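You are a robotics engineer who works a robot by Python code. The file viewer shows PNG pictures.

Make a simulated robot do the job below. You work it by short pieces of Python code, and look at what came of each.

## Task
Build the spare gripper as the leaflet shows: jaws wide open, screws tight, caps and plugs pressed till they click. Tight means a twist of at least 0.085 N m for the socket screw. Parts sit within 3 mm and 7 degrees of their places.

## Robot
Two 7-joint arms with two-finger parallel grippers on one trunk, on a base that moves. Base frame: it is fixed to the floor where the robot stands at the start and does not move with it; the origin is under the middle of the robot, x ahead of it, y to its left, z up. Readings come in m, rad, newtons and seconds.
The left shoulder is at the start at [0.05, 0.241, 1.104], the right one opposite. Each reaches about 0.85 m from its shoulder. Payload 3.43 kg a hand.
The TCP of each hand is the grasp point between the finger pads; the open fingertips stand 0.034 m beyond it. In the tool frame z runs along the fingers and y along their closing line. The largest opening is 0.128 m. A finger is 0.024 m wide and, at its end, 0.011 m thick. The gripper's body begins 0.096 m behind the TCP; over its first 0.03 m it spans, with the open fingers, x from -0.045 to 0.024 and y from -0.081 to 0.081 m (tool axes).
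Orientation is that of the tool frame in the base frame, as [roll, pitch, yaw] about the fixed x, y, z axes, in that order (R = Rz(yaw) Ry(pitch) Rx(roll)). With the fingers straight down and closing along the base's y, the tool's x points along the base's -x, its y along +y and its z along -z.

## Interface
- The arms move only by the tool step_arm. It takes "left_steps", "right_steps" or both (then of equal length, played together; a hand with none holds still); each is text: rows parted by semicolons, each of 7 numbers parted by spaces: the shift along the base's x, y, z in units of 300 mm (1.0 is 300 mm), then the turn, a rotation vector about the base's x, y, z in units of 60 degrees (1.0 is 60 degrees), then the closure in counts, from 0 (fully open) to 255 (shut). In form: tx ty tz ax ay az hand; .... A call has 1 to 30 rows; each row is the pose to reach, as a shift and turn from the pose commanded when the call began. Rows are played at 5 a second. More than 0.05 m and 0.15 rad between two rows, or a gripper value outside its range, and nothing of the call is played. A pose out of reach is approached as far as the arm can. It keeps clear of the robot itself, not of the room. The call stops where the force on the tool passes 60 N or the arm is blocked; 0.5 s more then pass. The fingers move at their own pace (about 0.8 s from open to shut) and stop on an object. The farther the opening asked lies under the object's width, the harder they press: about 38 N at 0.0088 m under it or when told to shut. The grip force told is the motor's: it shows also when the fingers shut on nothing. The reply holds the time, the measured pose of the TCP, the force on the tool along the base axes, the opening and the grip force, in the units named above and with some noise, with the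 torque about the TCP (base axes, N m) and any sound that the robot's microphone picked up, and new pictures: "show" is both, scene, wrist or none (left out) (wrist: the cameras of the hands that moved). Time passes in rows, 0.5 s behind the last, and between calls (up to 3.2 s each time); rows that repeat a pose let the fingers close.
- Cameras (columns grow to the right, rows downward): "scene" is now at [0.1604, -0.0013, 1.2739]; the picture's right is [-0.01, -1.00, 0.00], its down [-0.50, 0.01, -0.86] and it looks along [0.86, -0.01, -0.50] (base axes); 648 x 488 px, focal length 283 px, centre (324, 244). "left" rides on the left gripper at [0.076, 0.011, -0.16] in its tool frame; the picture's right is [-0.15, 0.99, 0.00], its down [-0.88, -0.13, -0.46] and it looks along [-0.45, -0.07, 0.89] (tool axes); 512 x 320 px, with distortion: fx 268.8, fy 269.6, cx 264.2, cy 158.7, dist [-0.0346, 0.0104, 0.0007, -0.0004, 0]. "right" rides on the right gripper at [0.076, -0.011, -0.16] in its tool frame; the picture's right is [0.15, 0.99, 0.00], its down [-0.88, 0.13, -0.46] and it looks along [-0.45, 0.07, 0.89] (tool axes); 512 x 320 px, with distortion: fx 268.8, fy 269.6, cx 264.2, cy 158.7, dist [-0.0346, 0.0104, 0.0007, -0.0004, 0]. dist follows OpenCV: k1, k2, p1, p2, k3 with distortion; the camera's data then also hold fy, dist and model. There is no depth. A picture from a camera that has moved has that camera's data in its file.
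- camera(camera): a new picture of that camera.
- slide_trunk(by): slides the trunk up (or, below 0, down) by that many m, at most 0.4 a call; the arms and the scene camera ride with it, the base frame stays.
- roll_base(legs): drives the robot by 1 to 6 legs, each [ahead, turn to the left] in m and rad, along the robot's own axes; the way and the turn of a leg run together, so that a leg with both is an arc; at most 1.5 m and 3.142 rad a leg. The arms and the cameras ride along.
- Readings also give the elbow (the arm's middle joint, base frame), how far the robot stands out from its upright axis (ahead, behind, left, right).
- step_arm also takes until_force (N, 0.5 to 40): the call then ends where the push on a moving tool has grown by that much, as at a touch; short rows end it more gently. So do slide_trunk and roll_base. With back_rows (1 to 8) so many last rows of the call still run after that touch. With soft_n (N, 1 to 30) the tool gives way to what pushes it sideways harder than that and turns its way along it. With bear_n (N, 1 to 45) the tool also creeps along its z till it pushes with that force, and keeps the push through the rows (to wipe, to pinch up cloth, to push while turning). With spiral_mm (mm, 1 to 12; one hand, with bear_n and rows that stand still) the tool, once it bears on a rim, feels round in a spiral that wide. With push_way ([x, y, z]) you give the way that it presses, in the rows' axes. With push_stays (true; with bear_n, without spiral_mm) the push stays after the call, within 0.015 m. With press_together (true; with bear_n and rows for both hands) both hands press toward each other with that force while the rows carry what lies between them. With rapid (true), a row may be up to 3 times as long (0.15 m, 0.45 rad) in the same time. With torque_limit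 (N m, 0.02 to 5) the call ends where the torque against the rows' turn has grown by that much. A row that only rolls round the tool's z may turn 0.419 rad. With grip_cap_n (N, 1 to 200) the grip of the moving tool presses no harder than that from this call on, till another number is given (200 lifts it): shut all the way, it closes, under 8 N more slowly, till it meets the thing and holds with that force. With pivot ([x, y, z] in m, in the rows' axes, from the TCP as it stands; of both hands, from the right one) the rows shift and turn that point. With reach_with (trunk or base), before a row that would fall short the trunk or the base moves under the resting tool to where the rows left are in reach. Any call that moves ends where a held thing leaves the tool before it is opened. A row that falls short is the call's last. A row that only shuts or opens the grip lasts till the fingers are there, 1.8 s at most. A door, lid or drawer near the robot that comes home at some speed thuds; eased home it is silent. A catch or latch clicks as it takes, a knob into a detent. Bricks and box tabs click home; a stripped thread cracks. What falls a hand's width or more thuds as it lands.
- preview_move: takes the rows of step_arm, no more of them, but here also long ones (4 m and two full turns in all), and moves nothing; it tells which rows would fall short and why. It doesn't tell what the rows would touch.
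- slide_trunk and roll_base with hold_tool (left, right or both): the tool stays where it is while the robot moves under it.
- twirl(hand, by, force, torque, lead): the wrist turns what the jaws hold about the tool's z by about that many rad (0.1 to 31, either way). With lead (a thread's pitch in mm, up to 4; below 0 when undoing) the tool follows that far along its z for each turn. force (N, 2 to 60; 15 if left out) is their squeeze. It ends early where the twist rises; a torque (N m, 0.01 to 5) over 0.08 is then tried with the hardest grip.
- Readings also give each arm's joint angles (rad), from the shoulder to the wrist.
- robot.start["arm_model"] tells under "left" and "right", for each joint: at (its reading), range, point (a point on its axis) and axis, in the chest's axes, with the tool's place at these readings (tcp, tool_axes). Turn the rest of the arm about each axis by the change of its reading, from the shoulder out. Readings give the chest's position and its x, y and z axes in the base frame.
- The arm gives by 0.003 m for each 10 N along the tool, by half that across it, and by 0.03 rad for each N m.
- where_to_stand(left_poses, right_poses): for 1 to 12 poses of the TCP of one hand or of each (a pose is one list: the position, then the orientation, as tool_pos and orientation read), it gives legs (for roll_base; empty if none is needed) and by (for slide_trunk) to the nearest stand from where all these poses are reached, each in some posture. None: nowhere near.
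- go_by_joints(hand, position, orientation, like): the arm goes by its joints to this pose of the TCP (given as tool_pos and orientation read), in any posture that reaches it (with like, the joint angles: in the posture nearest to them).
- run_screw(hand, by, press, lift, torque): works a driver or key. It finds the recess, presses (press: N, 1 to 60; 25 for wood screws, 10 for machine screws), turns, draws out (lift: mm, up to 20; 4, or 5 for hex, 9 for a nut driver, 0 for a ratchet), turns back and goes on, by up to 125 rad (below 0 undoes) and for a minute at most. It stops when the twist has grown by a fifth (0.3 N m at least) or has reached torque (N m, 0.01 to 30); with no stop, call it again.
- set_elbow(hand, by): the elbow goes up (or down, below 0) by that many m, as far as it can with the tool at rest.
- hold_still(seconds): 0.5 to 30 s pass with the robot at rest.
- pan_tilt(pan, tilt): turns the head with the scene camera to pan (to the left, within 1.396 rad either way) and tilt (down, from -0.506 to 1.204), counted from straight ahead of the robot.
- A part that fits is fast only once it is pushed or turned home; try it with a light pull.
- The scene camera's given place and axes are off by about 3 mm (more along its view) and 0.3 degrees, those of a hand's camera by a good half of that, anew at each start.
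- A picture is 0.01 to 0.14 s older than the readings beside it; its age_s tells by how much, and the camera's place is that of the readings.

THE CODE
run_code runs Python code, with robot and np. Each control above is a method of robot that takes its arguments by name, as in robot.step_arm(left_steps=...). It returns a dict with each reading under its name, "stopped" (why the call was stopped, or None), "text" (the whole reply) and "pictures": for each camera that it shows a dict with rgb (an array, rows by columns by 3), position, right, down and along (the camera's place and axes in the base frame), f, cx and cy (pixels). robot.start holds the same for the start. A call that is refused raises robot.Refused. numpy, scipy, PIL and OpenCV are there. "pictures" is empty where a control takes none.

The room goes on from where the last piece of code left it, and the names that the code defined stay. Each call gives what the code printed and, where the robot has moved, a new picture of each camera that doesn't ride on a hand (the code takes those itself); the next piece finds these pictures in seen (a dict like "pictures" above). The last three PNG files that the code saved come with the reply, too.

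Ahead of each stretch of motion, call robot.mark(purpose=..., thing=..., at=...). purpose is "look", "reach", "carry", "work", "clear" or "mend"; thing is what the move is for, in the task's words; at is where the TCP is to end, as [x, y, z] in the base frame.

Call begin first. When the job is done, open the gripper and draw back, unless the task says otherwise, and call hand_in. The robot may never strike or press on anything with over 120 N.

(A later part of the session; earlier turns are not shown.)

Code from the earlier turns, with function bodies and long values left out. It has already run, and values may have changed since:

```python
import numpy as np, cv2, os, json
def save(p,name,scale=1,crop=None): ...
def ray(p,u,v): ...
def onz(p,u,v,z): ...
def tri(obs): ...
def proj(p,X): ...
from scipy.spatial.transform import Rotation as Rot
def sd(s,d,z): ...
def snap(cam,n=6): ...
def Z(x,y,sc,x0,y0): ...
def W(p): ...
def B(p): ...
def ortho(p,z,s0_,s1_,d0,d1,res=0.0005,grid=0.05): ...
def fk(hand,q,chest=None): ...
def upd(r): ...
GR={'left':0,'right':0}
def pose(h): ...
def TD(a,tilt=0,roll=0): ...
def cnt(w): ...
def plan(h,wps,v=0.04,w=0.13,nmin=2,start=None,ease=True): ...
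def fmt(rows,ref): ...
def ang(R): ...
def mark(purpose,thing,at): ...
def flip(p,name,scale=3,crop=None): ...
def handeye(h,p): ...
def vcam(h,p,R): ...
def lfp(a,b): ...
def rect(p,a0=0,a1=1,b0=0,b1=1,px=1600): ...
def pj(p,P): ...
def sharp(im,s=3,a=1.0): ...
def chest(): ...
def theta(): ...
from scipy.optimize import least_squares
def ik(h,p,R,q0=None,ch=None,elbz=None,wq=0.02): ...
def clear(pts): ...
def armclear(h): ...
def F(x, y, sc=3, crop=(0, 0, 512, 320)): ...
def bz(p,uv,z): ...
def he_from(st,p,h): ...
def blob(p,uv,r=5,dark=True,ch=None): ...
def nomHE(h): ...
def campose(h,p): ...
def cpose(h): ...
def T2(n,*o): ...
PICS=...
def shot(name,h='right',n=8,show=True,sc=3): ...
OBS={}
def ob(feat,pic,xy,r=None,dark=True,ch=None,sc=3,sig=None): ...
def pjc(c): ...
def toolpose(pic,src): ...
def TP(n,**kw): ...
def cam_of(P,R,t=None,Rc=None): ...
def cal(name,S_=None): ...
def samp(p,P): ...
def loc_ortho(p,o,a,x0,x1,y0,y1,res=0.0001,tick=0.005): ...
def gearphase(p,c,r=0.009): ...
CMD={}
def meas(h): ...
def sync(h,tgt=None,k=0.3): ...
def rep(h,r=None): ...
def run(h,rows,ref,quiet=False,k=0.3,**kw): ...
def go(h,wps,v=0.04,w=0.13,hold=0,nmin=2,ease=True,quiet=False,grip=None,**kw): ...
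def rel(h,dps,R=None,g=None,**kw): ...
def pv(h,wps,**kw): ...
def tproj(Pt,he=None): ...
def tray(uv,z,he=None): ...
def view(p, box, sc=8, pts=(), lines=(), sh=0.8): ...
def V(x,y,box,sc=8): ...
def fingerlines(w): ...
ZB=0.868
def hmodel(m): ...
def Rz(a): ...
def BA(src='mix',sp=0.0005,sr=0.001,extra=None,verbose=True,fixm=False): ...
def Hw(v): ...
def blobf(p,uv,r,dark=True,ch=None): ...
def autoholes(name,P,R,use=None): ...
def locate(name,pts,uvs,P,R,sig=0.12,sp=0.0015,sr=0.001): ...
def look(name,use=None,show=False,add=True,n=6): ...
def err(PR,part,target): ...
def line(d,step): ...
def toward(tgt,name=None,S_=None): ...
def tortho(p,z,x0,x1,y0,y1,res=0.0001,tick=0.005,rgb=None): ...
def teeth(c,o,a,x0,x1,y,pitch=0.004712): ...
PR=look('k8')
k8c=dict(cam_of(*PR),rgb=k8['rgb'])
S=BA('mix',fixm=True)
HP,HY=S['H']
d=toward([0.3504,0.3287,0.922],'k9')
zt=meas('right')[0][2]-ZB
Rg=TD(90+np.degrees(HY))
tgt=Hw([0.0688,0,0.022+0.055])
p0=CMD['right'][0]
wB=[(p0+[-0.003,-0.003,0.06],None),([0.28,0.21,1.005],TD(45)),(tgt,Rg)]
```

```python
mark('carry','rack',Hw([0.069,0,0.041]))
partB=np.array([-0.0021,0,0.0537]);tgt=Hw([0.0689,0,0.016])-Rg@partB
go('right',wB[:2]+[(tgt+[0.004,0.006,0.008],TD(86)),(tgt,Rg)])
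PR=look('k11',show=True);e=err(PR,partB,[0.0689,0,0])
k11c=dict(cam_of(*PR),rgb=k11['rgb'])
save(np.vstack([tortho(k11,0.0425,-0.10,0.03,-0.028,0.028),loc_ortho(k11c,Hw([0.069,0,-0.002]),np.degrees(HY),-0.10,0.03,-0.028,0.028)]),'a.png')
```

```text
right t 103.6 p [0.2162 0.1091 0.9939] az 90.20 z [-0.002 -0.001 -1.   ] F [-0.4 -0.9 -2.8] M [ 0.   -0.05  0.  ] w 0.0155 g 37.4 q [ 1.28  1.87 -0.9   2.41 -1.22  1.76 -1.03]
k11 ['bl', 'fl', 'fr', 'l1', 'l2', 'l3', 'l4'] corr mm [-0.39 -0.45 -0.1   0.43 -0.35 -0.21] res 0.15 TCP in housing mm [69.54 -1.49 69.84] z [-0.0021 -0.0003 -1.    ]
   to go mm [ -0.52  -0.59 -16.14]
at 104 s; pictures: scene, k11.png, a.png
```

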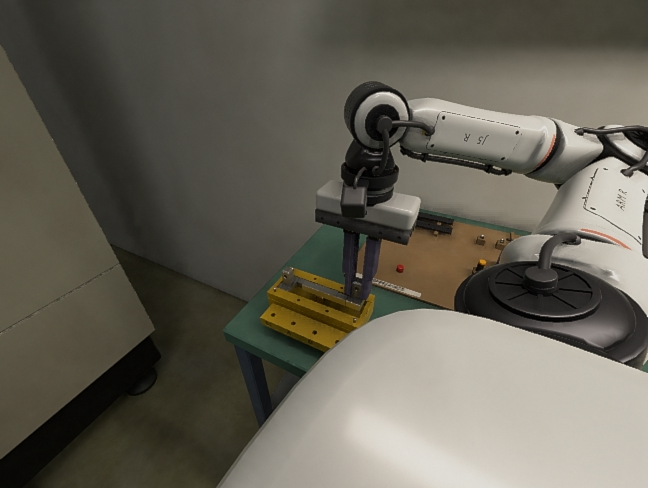

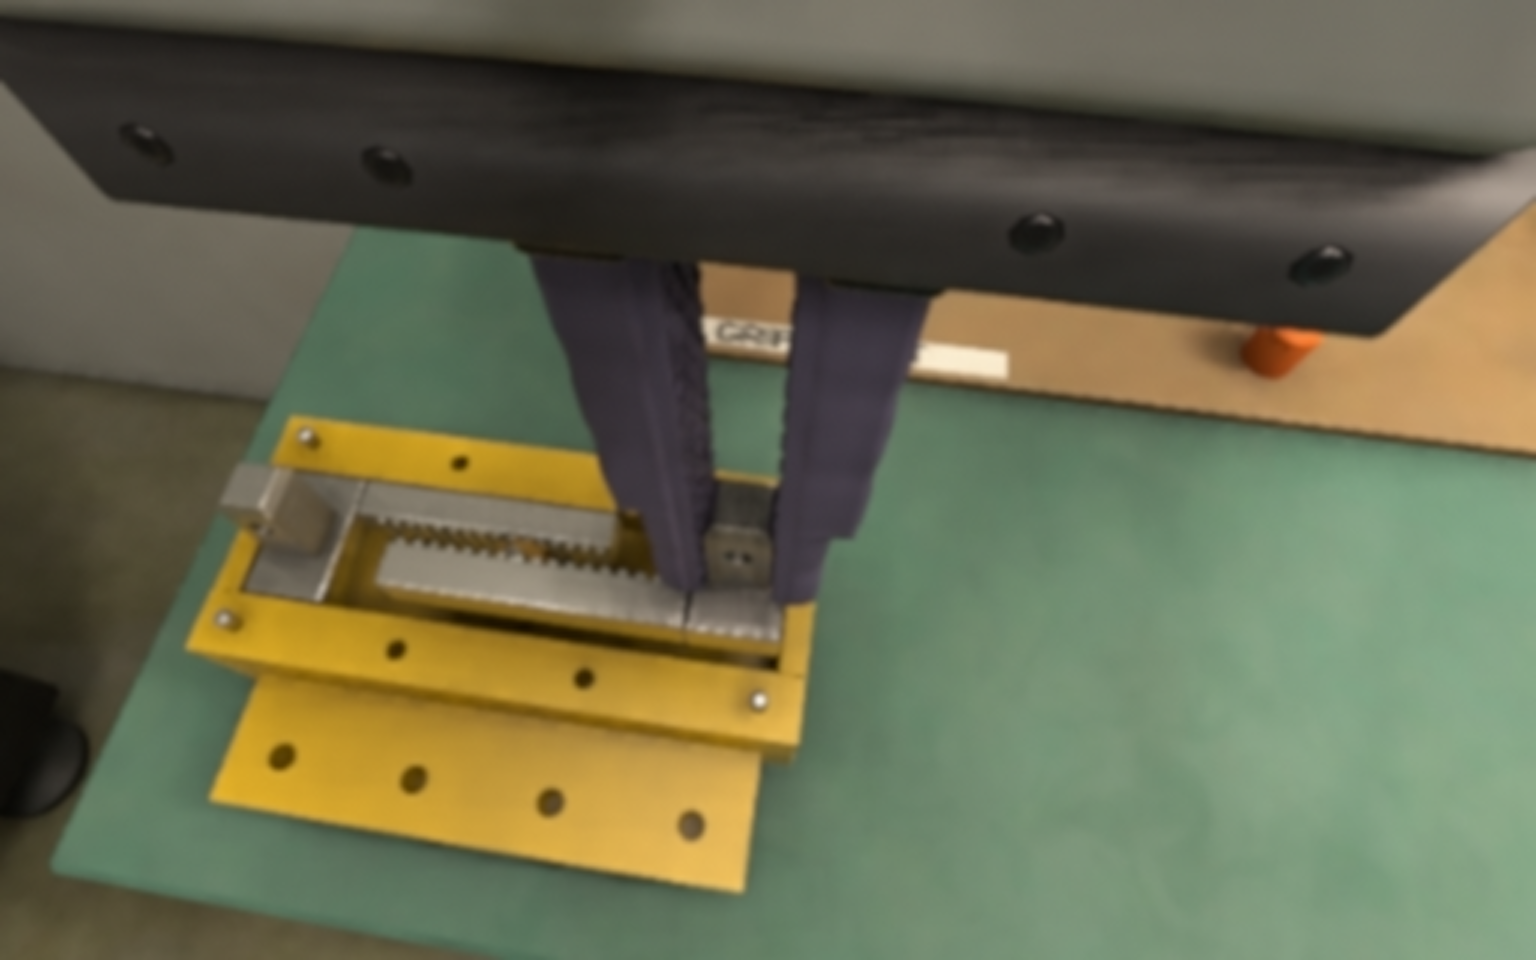

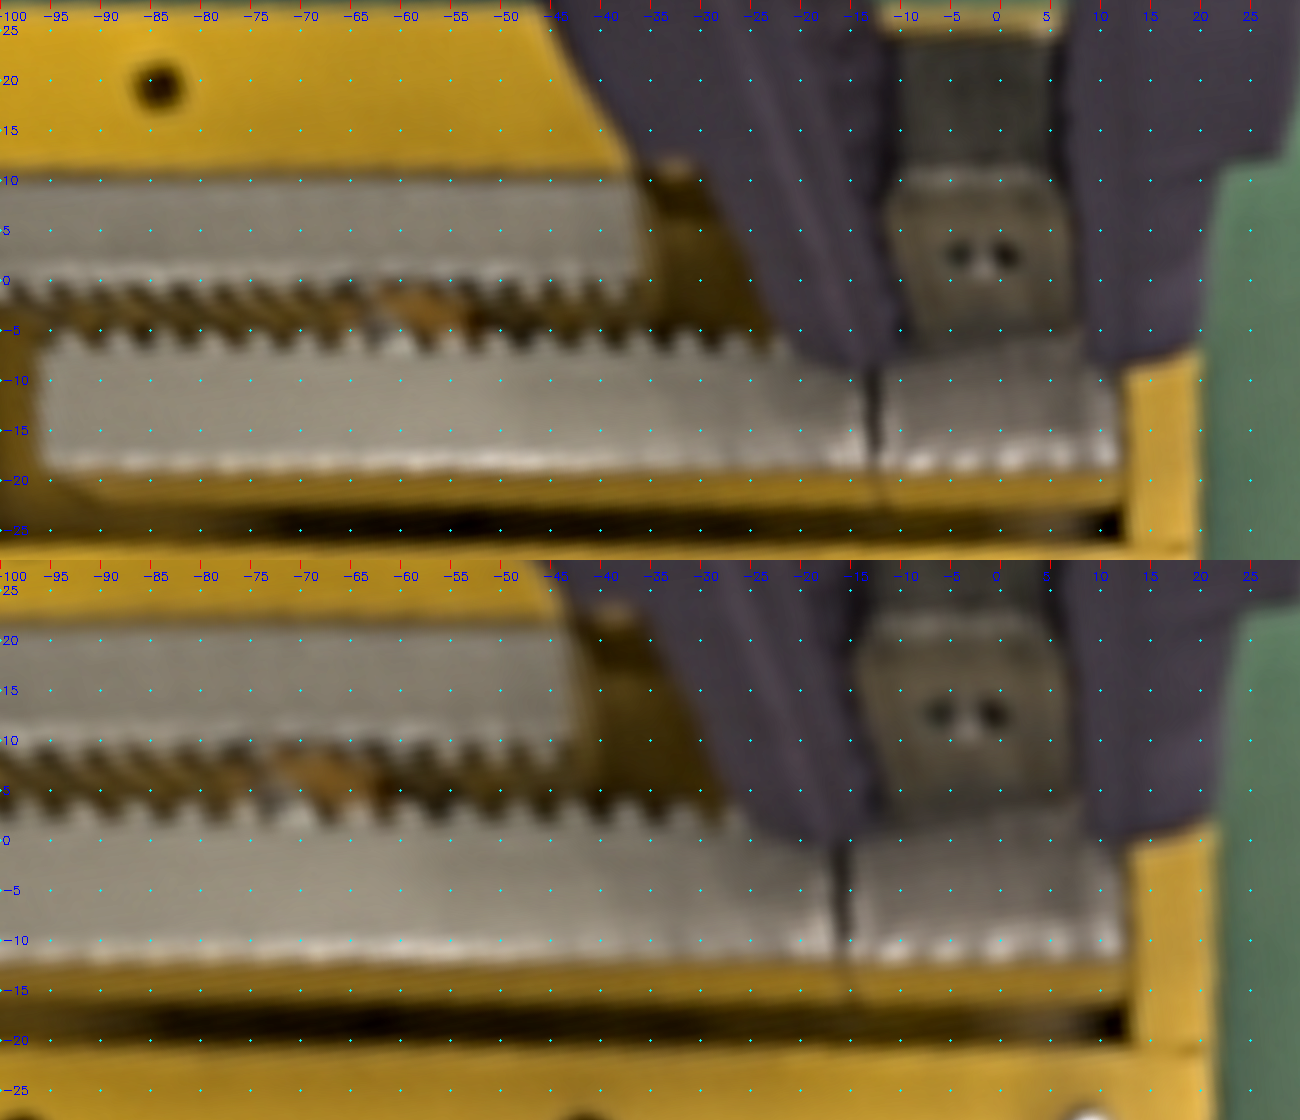

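```python
partB=np.array([-0.0019,0,0.054])
e=err(PR,partB,[0.0689,0,0.0025])
r=rel('right',[e*0.4,e*0.75,e*0.93,e])
PR=look('k12');e=err(PR,partB,[0.0689,0,0]);e2=err(PR,partB+[0,0.09,0],[-0.0211,0,0])
```

```text
to go mm [ -0.52  -0.39 -13.34]
right t 104.6 p [0.215  0.1072 0.9802] az 90.13 z [-0.002 -0.002 -1.   ] F [-0.2 -0.3 -2.6] M [ 0.02 -0.05  0.03] w 0.0155 g 37.9 q [ 1.26  1.89 -0.94  2.43 -1.25  1.71 -1.03]
k12 ['bl', 'fl', 'fr', 'l1', 'l2', 'l3', 'l4'] corr mm [ 0.28  1.05  0.14  0.34 -0.39 -0.23] res 0.16 TCP in housing mm [69.   -1.88 56.4 ] z [-0.0017 -0.0018 -1.    ]
   to go mm [-0.    0.08 -2.39]
   to go mm [-0.    0.01 -2.55]
at 105 s; pictures: scene
```

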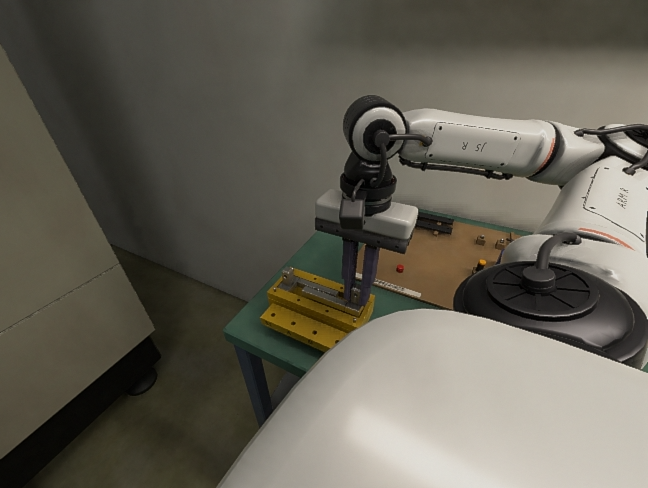

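```python
zs=[0.001,0.002,0.003,0.004,0.005,0.0065,0.008,0.010,0.012,0.014,0.0155,0.017,0.0185,0.02]
r=rel('right',[[0,0,-z] for z in zs],until_force=5)
PR=look('k13');e=err(PR,partB,[0.0689,0,-0.014])
save(view(k13,(200,380,900,780),6),'a.png')
```

```text
right t 106.3 p [0.2143 0.1085 0.9775] az 90.14 z [-0.001 -0.003 -1.   ] F [ 0.3 -0.2 -2.6] M [ 0.02 -0.04 -0.01] w 0.0155 g 38.5 q [ 1.25  1.89 -0.95  2.44 -1.26  1.7  -1.03]
   >> stopped in row 6 (right hand): the force on the tool changed by as much as was asked; the commanded pose now lies on the row's line, as far along as the tool got
k13 ['bl', 'fl', 'fr', 'l1', 'l2', 'l3', 'l4'] corr mm [ 0.62 -0.23 -0.14  0.34 -0.41 -0.48] res 0.24 TCP in housing mm [68.66 -1.89 53.39] z [-0.0008 -0.0024 -1.    ]
   to go mm [  0.29   0.12 -13.38]
at 106 s; pictures: scene, a.png
```

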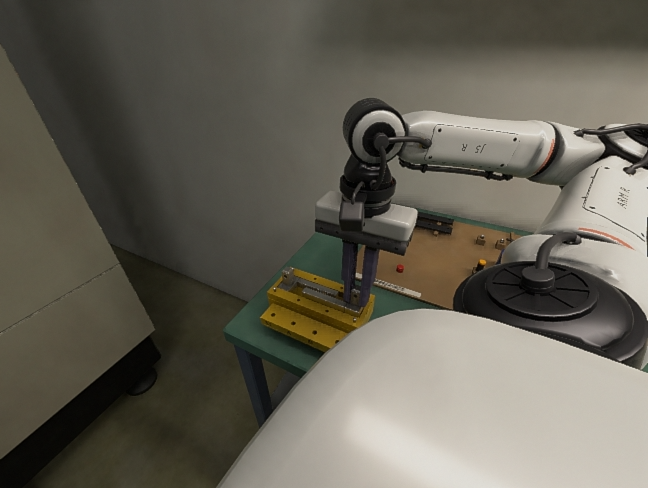

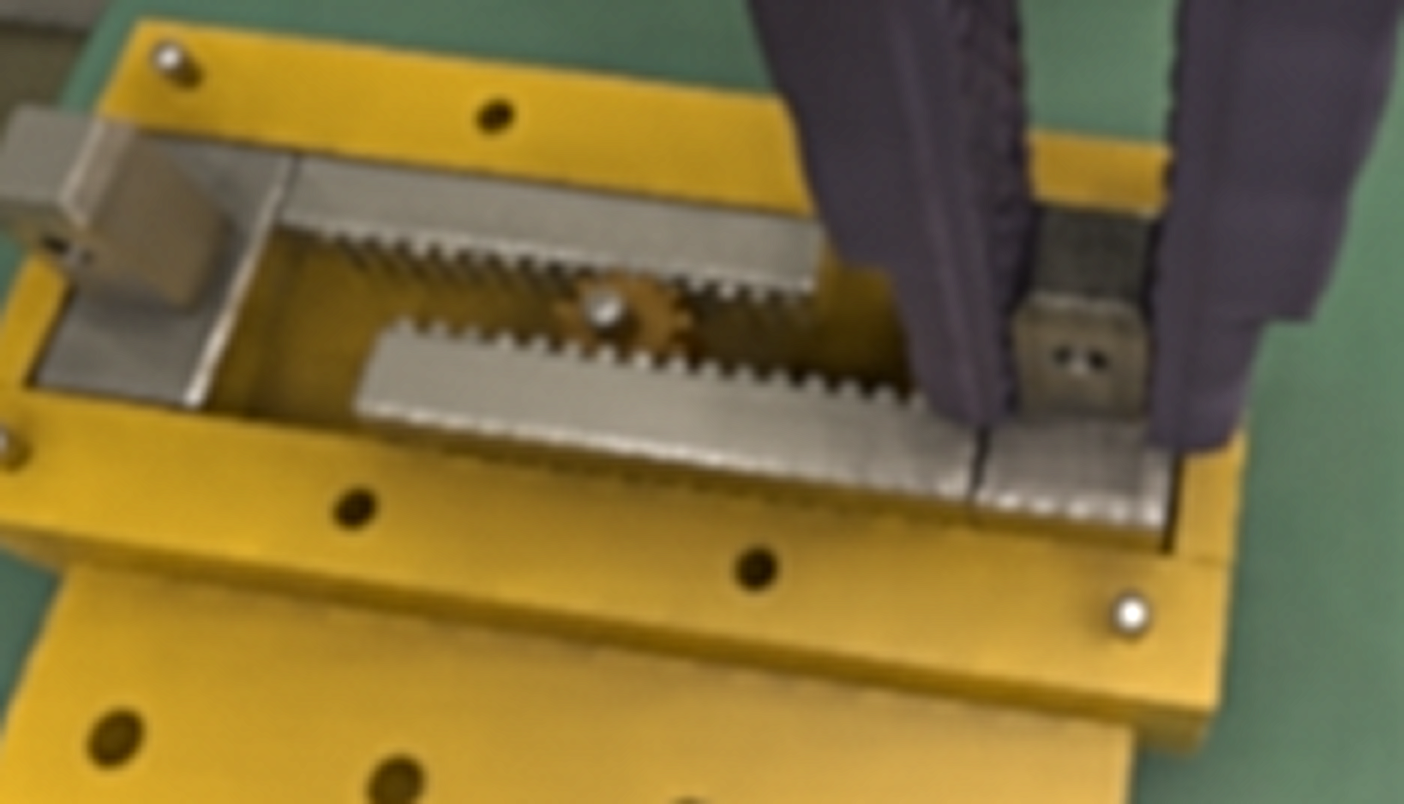

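```python
k13c=dict(cam_of(*PR),rgb=k13['rgb'])
save(np.vstack([loc_ortho(k13c,Hw([0,0,z]),np.degrees(HY),-0.035,0.035,-0.022,0.015,res=0.00005) for z in(-0.002,)]+[loc_ortho(k13c,Hw([0,0,0.0105]),np.degrees(HY),-0.035,0.035,-0.024,0.0,res=0.00005)]),'a.png')
for z in(0.009,0.010,0.011,0.012):
    print(z,[teeth(k13c,Hw([0,0,z]),0.17,-0.022,0.040,y) for y in(-0.0075,-0.0085)])
for z in(-0.003,-0.002,-0.001):
    print('A',z,[teeth(k13c,Hw([0,0,z]),0.17,-0.046,-0.008,y) for y in(0.0085,0.009)],[teeth(k8c,Hw([0,0,z]),0.17,-0.048,-0.01,y) for y in(0.0085,0.009)])
```

```text
0.009 [array([ 4.81,  8.15, 24.02]), array([ 4.82,  8.22, 12.73])]
0.01 [array([ 4.79,  8.47, 24.36]), array([ 4.79,  8.56, 17.56])]
0.011 [array([ 4.77,  8.79, 22.27]), array([ 4.77,  8.9 , 21.7 ])]
0.012 [array([ 4.74,  9.11, 18.29]), array([ 4.74,  9.22, 24.12])]
A -0.003 [array([  4.73, -28.97,  14.14]), array([  4.72, -29.06,  15.6 ])] [array([  4.71, -28.35,  15.2 ]), array([  4.72, -28.3 ,  18.53])]
A -0.002 [array([  4.71, -28.54,  15.54]), array([  4.7 , -28.62,  14.62])] [array([  4.7 , -28.42,  17.7 ]), array([  4.71, -28.39,  19.27])]
A -0.001 [array([  4.69, -28.1 ,  15.01]), array([  4.69, -28.17,  11.97])] [array([  4.69, -28.5 ,  19.13]), array([  4.69, -28.46,  18.63])]
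at 106 s; pictures: a.png
```

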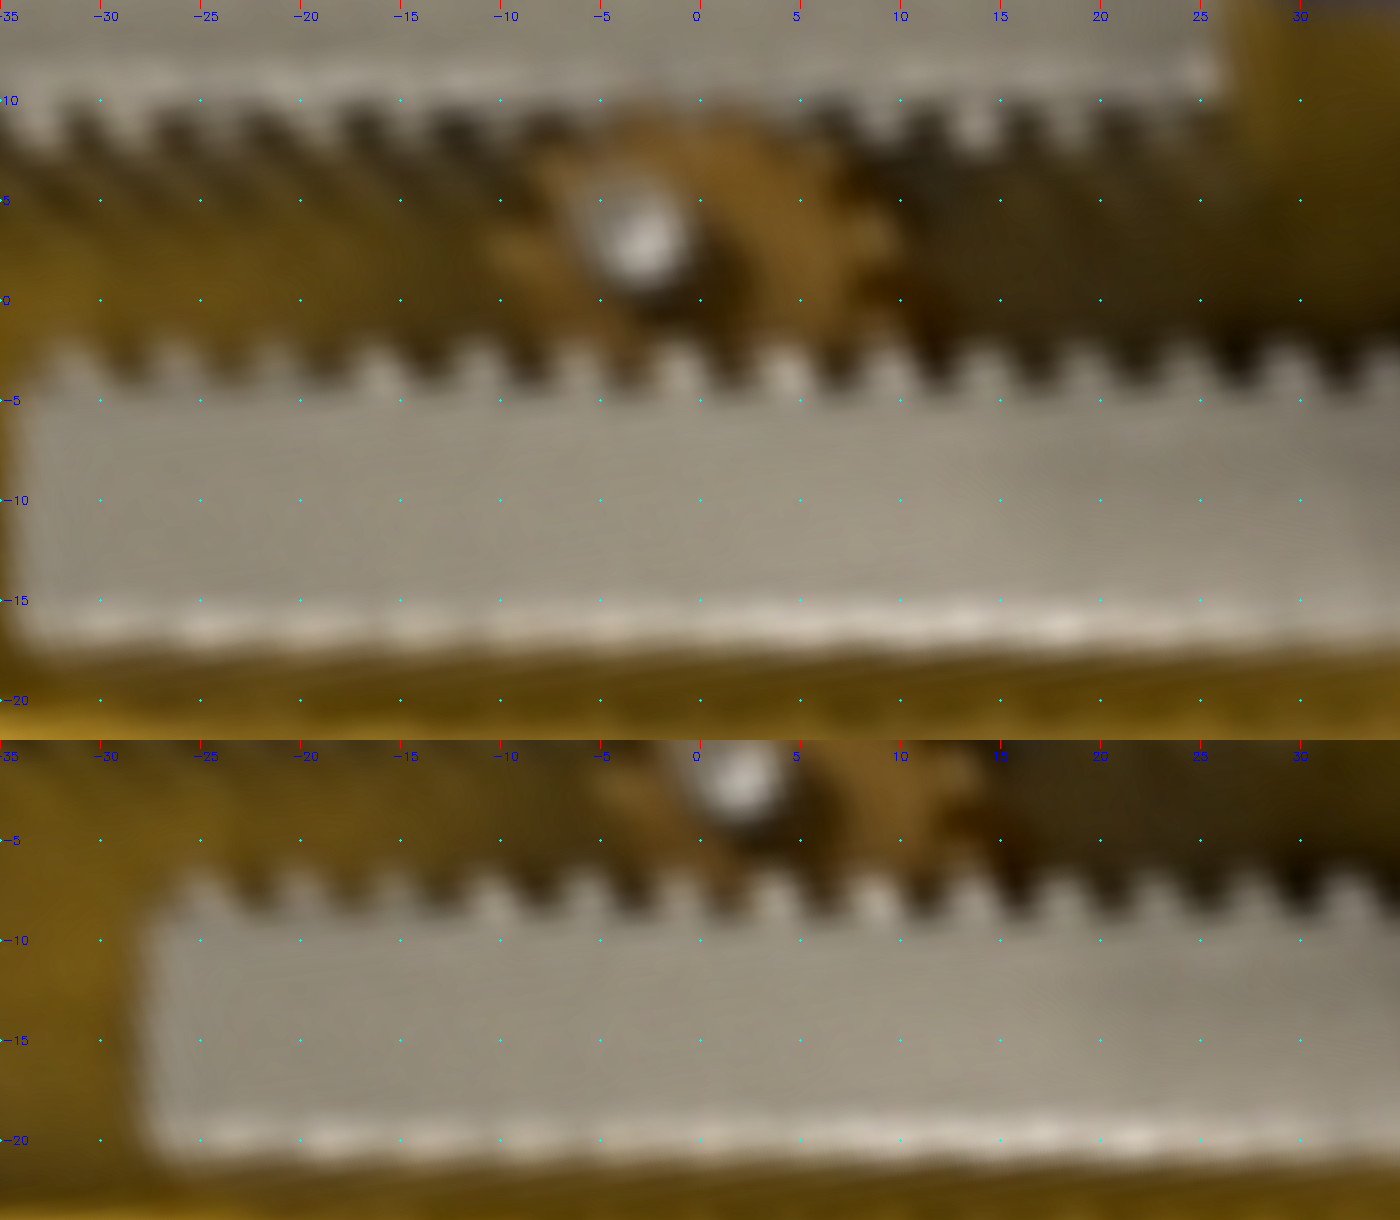

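```python
def turn(h,part,rv_deg,dps,**kw):
    p0,R0=CMD[h];c=p0+R0@np.array(part);n=len(dps);rows=[]
    for i,d in enumerate(dps):
        k=min(1,(i+1)/max(1,n-kw.get('_tail',0)));R=Rot.from_rotvec(np.radians(rv_deg)*k).as_matrix()@R0;rows.append((c+np.array(d)-R@np.array(part),R,GR[h]))
    kw.pop('_tail',None);kw.setdefault('k',0);return run(h,rows,(p0,R0),**kw)
r=turn('right',partB,np.array([0,-0.7,-0.4]),[[0.0001,0.0001,0],[0.0002,0.0002,0],[0.0002,0.0002,-0.0005],[0.0002,0.0002,-0.001],[0.0002,0.0002,-0.001],[0.0002,0.0002,-0.001]],_tail=3)
PR=look('k14');e=err(PR,partB,[0.0689,0,-0.014]);k14c=dict(cam_of(*PR),rgb=k14['rgb'])
for z in(0.008,0.009,0.010,0.011,0.012): print(z,teeth(k14c,Hw([0,0,z]),0.17,-0.022,0.040,-0.008))
```

```text
right t 107.5 p [0.2143 0.1082 0.977 ] az 89.91 z [ 0.014  0.003 -1.   ] F [ 0.2  3.  -2.3] M [ 0.12 -0.04  0.04] w 0.0155 g 38.2 q [ 1.24  1.87 -0.94  2.43 -1.27  1.71 -1.02]
   >> left_mean force: [0.14, -0.42, 0.02]
   >> right_mean force: [2.1, 1.74, -2.03]
k14 ['bl', 'fl', 'fr', 'l1', 'l2', 'l3', 'l4'] corr mm [-0.05  0.09 -0.6   0.21 -0.02 -1.07] res 0.30 TCP in housing mm [67.96 -1.83 52.44] z [ 0.0142  0.0033 -0.9999]
   to go mm [  0.16  -0.25 -12.46]
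0.008 [ 4.77  8.47 15.25]
0.009 [ 4.74  8.79 19.88]
0.01 [ 4.72  9.1  23.22]
0.011 [ 4.7   9.41 24.32]
0.012 [ 4.67  9.71 22.74]
at 108 s; pictures: scene
```

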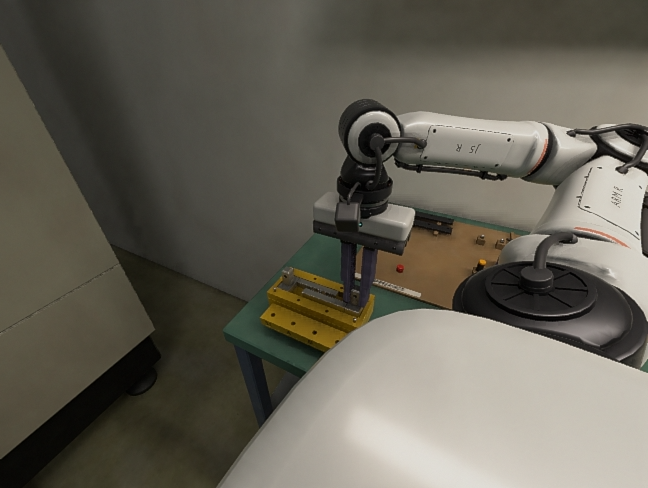

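```python
c=np.array([0.0004,0.0003,0])
zs=[0.0,0.0007,0.0015,0.0025,0.004,0.006,0.008,0.0095,0.011,0.0125,0.014,0.0155]
r=rel('right',[c+[0,0,-z] for z in zs],until_force=6)
PR=look('k15');e=err(PR,partB,[0.0689,0,-0.014])
save(view(k15,(200,380,900,780),6),'a.png')
```

```text
right t 110.6 p [0.2152 0.1081 0.9635] az 89.86 z [ 0.007 -0.    -1.   ] F [-0.2  0.1 -3. ] M [0.01 0.01 0.  ] w 0.0155 g 37.9 q [ 1.23  1.9  -0.99  2.44 -1.3   1.66 -1.03]
   >> stopped in row 12 (right hand): the force on the tool changed by as much as was asked; the commanded pose now lies on the row's line, as far along as the tool got
k15 ['bl', 'fl', 'fr', 'l1', 'l2', 'l3', 'l4'] corr mm [-0.09  0.47  0.3   0.31 -0.36 -0.85] res 0.36 TCP in housing mm [68.87 -1.58 39.88] z [ 0.007  0.    -1.   ]
   to go mm [-0.35 -0.32  0.12]
at 111 s; pictures: scene, a.png
```

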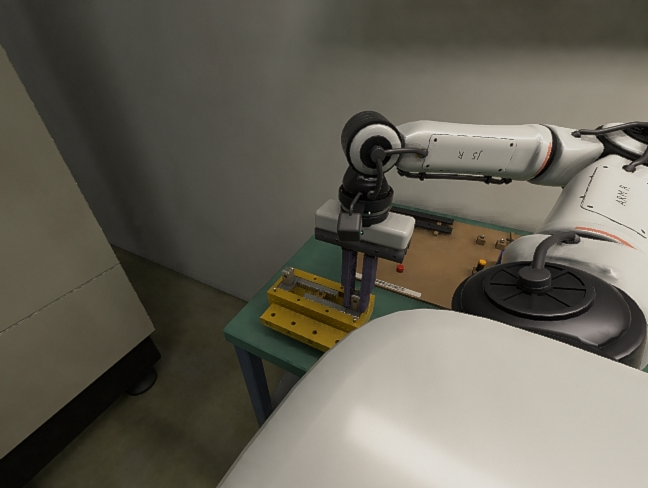

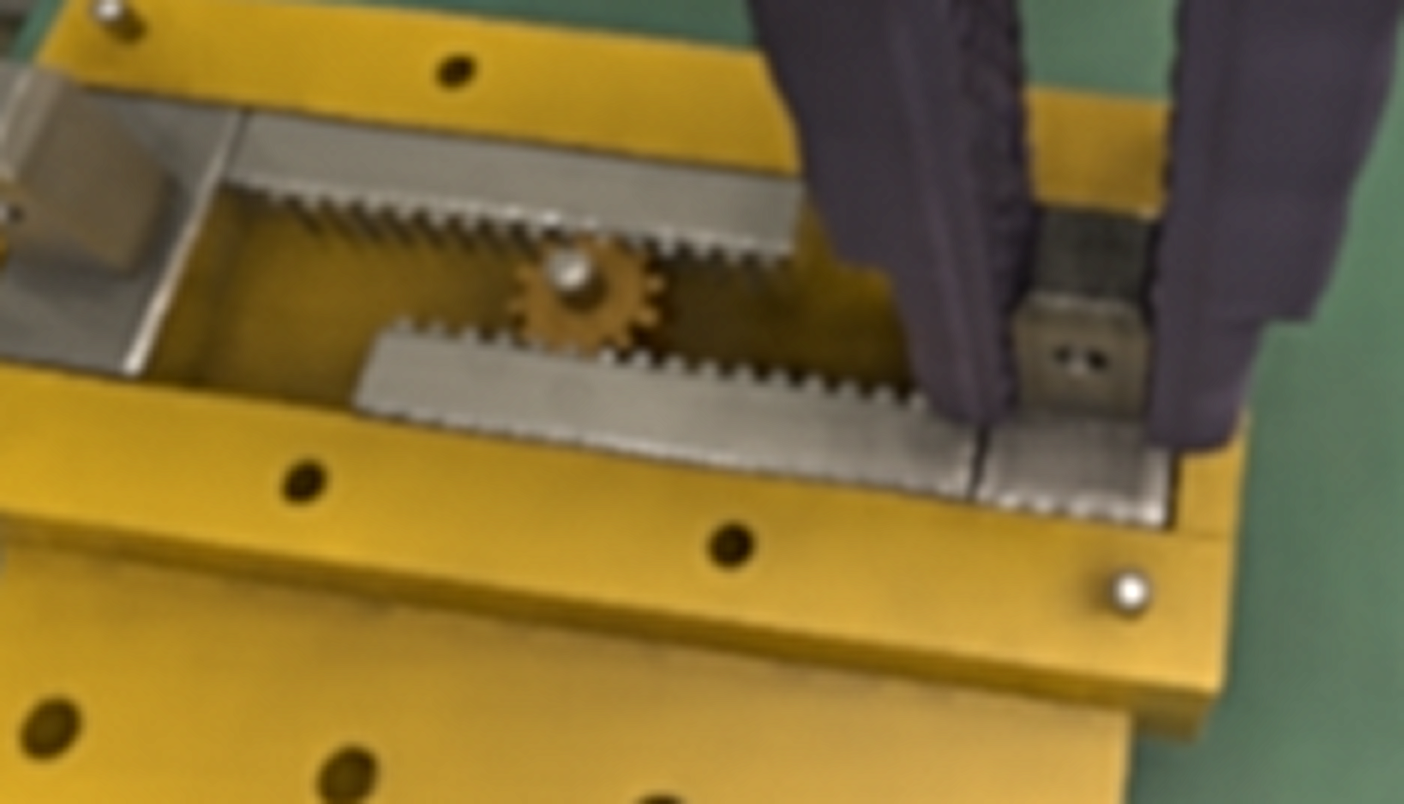

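```python
mark('clear','rack',[0.215,0.11,1.01])
r=rel('right',[[0,0,0],[0,0,0.012],[0,0.001,0.032],[0.001,0.004,0.05]],g=[cnt(0.028),cnt(0.03),cnt(0.034),cnt(0.036)],quiet=True)
PR=look('c1');c1c=dict(cam_of(*PR),rgb=c1['rgb'])
save(loc_ortho(c1c,Hw([0,0,-0.002]),np.degrees(HY),-0.095,0.095,-0.028,0.028,res=0.000125),'a.png')
mark('reach','red cap',[0.2495,0.304,0.905])
go('right',[([0.235,0.21,1.0],TD(90)),([0.2495,0.304,0.945],TD(90),cnt(0.034))])
shot('c2',show=False);save(view(c2,(500,380,1000,720),8),'b.png')
```

```text
c1 ['bl', 'fl', 'fr', 'l1', 'l2', 'l3', 'l4'] corr mm [-0.02  0.04 -0.16  0.4  -0.29 -0.25] res 0.25 TCP in housing mm [70.08  1.49 90.84] z [ 0.0109 -0.0018 -0.9999]
right t 114.2 p [0.2483 0.3041 0.9452] az 89.83 z [ 0.004 -0.004 -1.   ] F [ 0.5 -0.1 -0.3] M [0.   0.03 0.  ] w 0.0345 g 0.0 q [ 1.29  2.09 -1.28  1.91 -1.42  1.57 -1.79]
c2 cam-derived [0.2483 0.3034 0.9448] az 89.81 [ 0.0052 -0.0037 -1.    ]
at 114 s; pictures: scene, a.png, b.png
```

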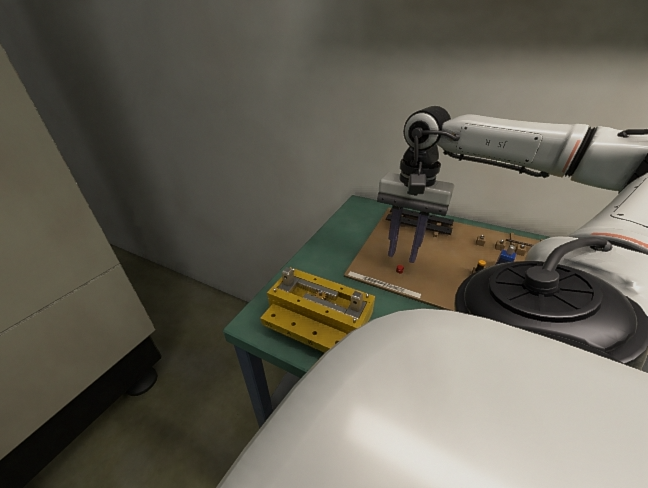

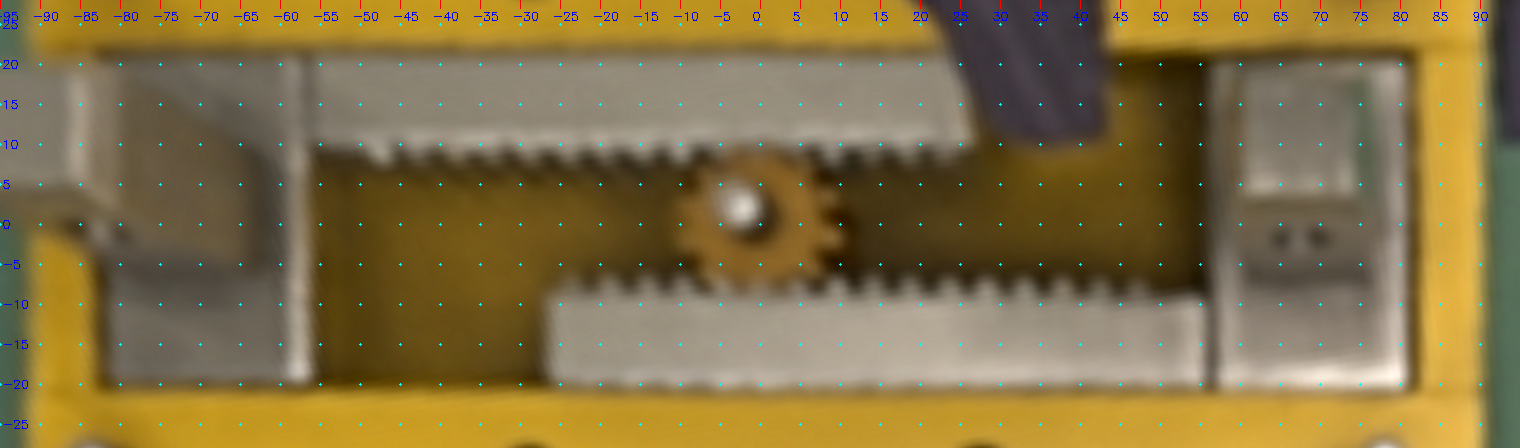

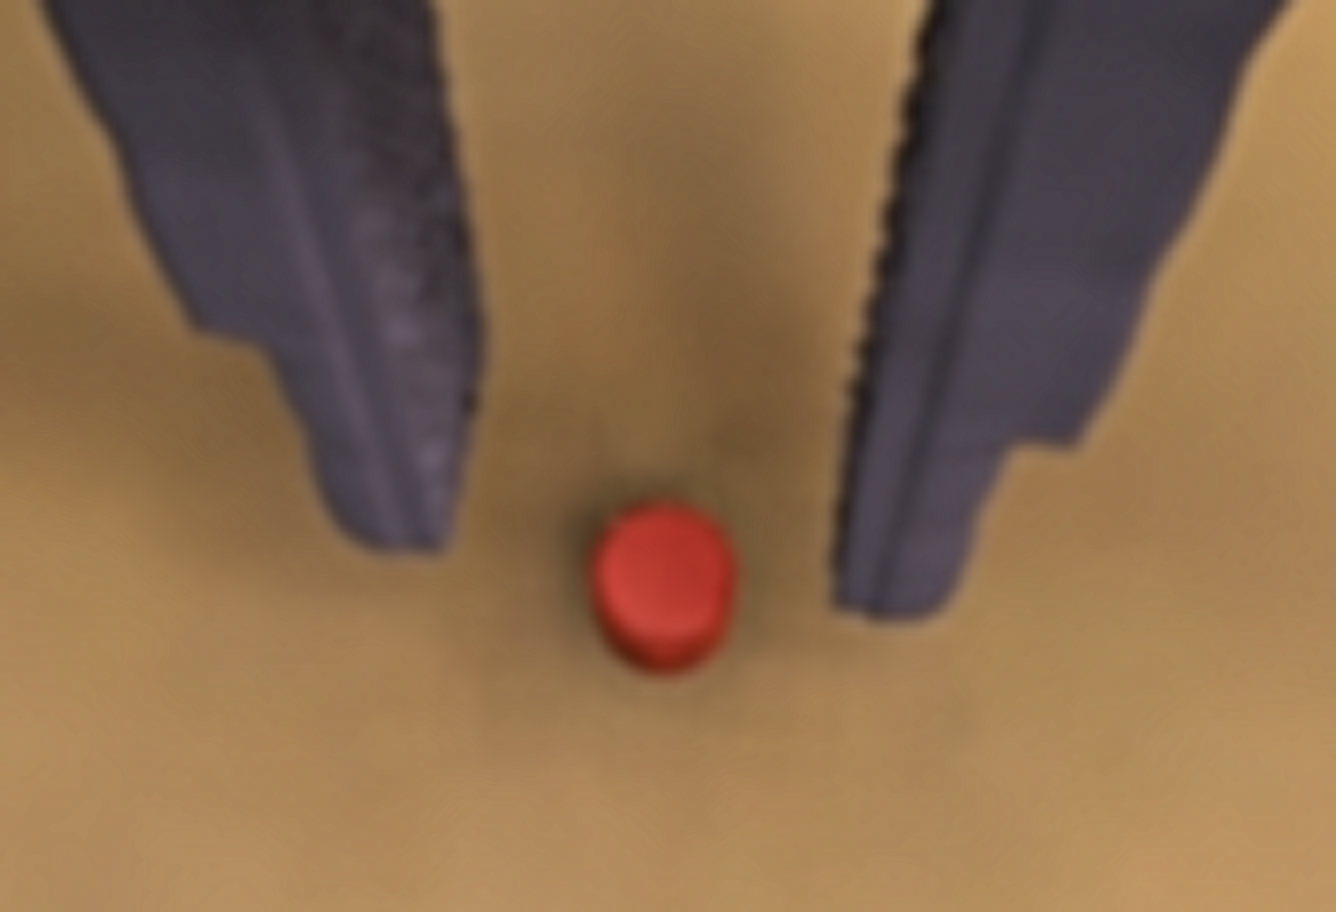

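```python
TH=np.linspace(0,2*np.pi,48,endpoint=False)
def circ(c,r): return np.array(c)+r*np.c_[np.cos(TH),np.sin(TH),0*TH]
def hull_sd(P2,xx,yy):
    from scipy.spatial import ConvexHull
    eq=ConvexHull(P2).equations;return (eq[:,0,None]*xx.ravel()+eq[:,1,None]*yy.ravel()+eq[:,2,None]).max(0).reshape(xx.shape)
def fitcyl(c,x0,score,fix=(),pad=5,valid=None,verbose=True):
    """x0=(s,d,zb,r,h): upright cylinder fitted to a soft colour mask"""
    x0=np.array(x0,float);free=[i for i in range(5) if i not in fix]
    def sil(x): return pj(c,W(np.vstack([circ([x[0],x[1],x[2]],x[3]),circ([x[0],x[1],x[2]+x[4]],x[3])])))
    x=x0.copy()
    for it in range(2):
        P2=sil(x);a=np.floor(P2.min(0)).astype(int)-pad;b=np.ceil(P2.max(0)).astype(int)+pad;a=np.maximum(a,0)
        sub=c['rgb'][a[1]:b[1],a[0]:b[0]].astype(float);m=score(sub);yy,xx=np.mgrid[a[1]:a[1]+m.shape[0],a[0]:a[0]+m.shape[1]]
        wv=np.ones_like(m) if valid is None else valid(sub)
        def f(y):
            z=x.copy();z[free]=y;return ((1/(1+np.exp(np.clip(hull_sd(sil(z),xx,yy)/0.6,-30,30)))-m)*wv).ravel()
        s=least_squares(f,x[free],x_scale=1e-3,diff_step=1e-5);x[free]=s.x
    if verbose: print('cyl',np.round(x,4),'rms',np.round(s.fun.std(),3))
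    return x,[pj(c,W(np.vstack([q,q[:1]]))) for q in(circ(x[:3],x[3]),circ([x[0],x[1],x[2]+x[4]],x[3]))]
def redness(im): return np.clip(((im[...,0]-im[...,1])/(im[...,0]+im[...,1]+20)-0.14)/0.36,0,1)
def now(name):
    P,R=meas('right');return dict(cam_of(P,R),rgb=PICS[name][0]['rgb']),P,R
c,P,R=now('c2');x,L=fitcyl(c,[0.2495,0.304,ZB,0.008,0.012],redness,fix=(2,))
save(view(c2,(650,520,850,680),14,lines=L),'a.png')
d=np.r_[x[:2],0.9055]-P;print(d)
r=go('right',[(CMD['right'][0]+d,None,cnt(0.026))],v=0.016,grip=255)
shot('c3',show=False);save(view(c3,(600,420,900,680),10),'b.png')
```

```text
cyl [0.2493 0.3055 0.868  0.0078 0.0106] rms 0.051
[ 0.001   0.0013 -0.0397]
right t 116.1 p [0.2491 0.3041 0.9065] az 89.84 z [ 0.003 -0.003 -1.   ] F [ 0.6 -0.7 -0.3] M [-0.01 -0.02  0.02] w 0.0144 g 37.8 q [ 1.26  2.09 -1.39  1.92 -1.46  1.45 -1.79]
c3 cam-derived [0.2487 0.3046 0.9063] az 89.82 [ 0.0039 -0.0036 -1.    ]
at 116 s; pictures: scene, a.png, b.png
```

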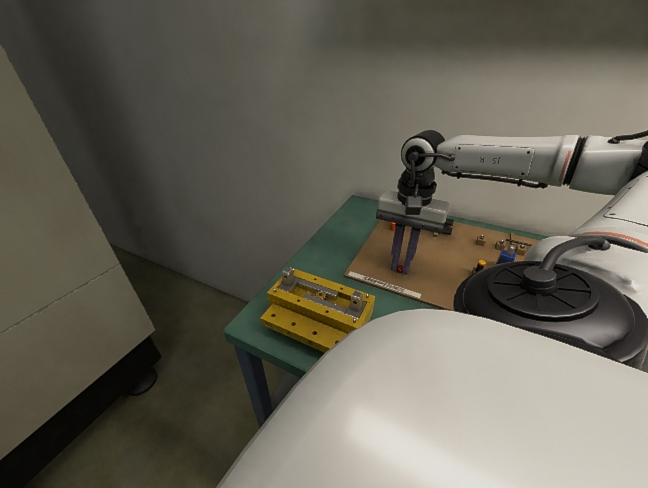

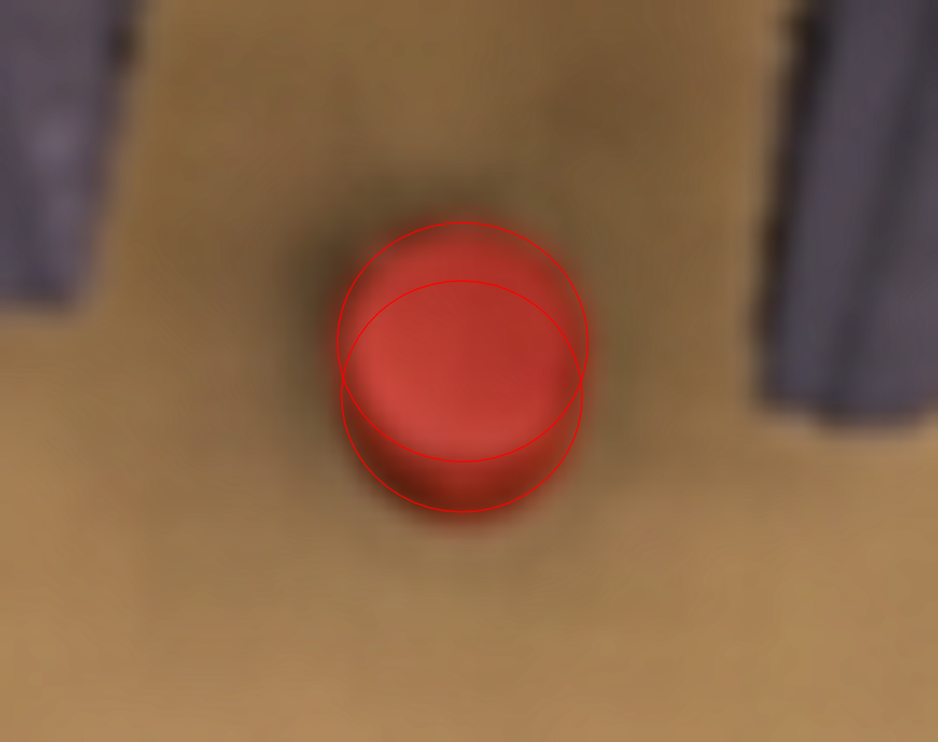

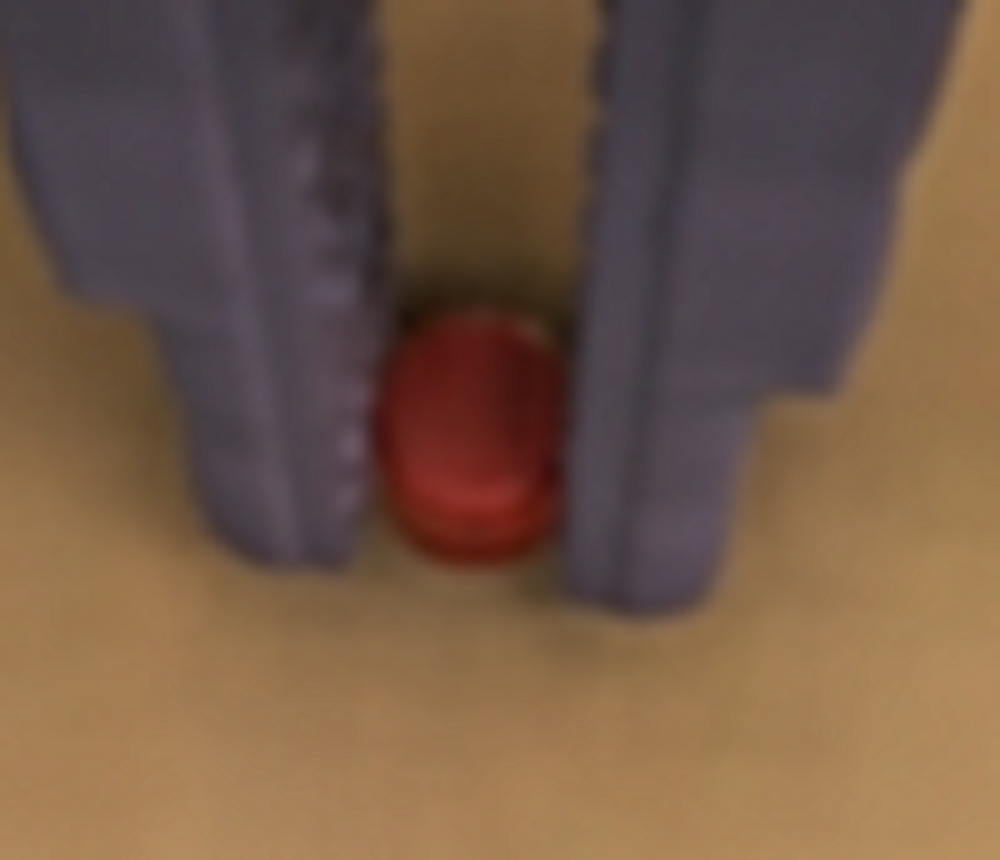

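```python
def toolcam(p): return dict(cam_of(np.zeros(3),TD(90)),rgb=p['rgb'])
def t_from(x): return np.array([-x[1],-x[0],-x[2]])   # toolcam coords -> tool frame
notfinger=lambda im: (im[...,0]-im[...,2]>18).astype(float)
zt=meas('right')[0][2]-ZB
x,L=fitcyl(toolcam(c3),[0,0,-zt,0.0078,0.0106],redness,fix=(0,2,3),valid=notfinger);partC=t_from(x);print(partC)
save(view(c3,(650,470,850,640),14,lines=L),'a.png')
mark('carry','red cap',Hw([0,0,0.036]))
Rg=TD(90);tgt=Hw([0,0,0.0135])-Rg@partC
go('right',[(CMD['right'][0]+[-0.004,-0.008,0.05],None),([0.18,0.19,1.0],None),(tgt+[0,0,0.02],Rg),(tgt,Rg)])
PR=look('c4');e=err(PR,partC,[0,0,0.007])
save(view(c4,(500,380,1000,720),8),'b.png')
```

```text
cyl [ 0.      0.0005 -0.0385  0.0078  0.0098] rms 0.115
[-0.0005 -0.      0.0385]
right t 118.6 p [0.1462 0.1101 0.9765] az 89.87 z [ 0.004 -0.003 -1.   ] F [-0.5 -0.2  1.3] M [-0.01 -0.01 -0.03] w 0.0144 g 38.3 q [ 1.2   1.6  -0.9   2.24 -1.37  1.8  -0.96]
c4 ['fl', 'fr', 'l1', 'l2', 'l3', 'l4'] corr mm [ 0.21  0.07 -1.16 -0.32  0.17 -0.28] res 0.21 TCP in housing mm [ 0.13  0.26 51.38] z [ 0.0039 -0.0033 -1.    ]
   to go mm [-0.28 -0.59 -5.88]
at 119 s; pictures: scene, a.png, b.png
```

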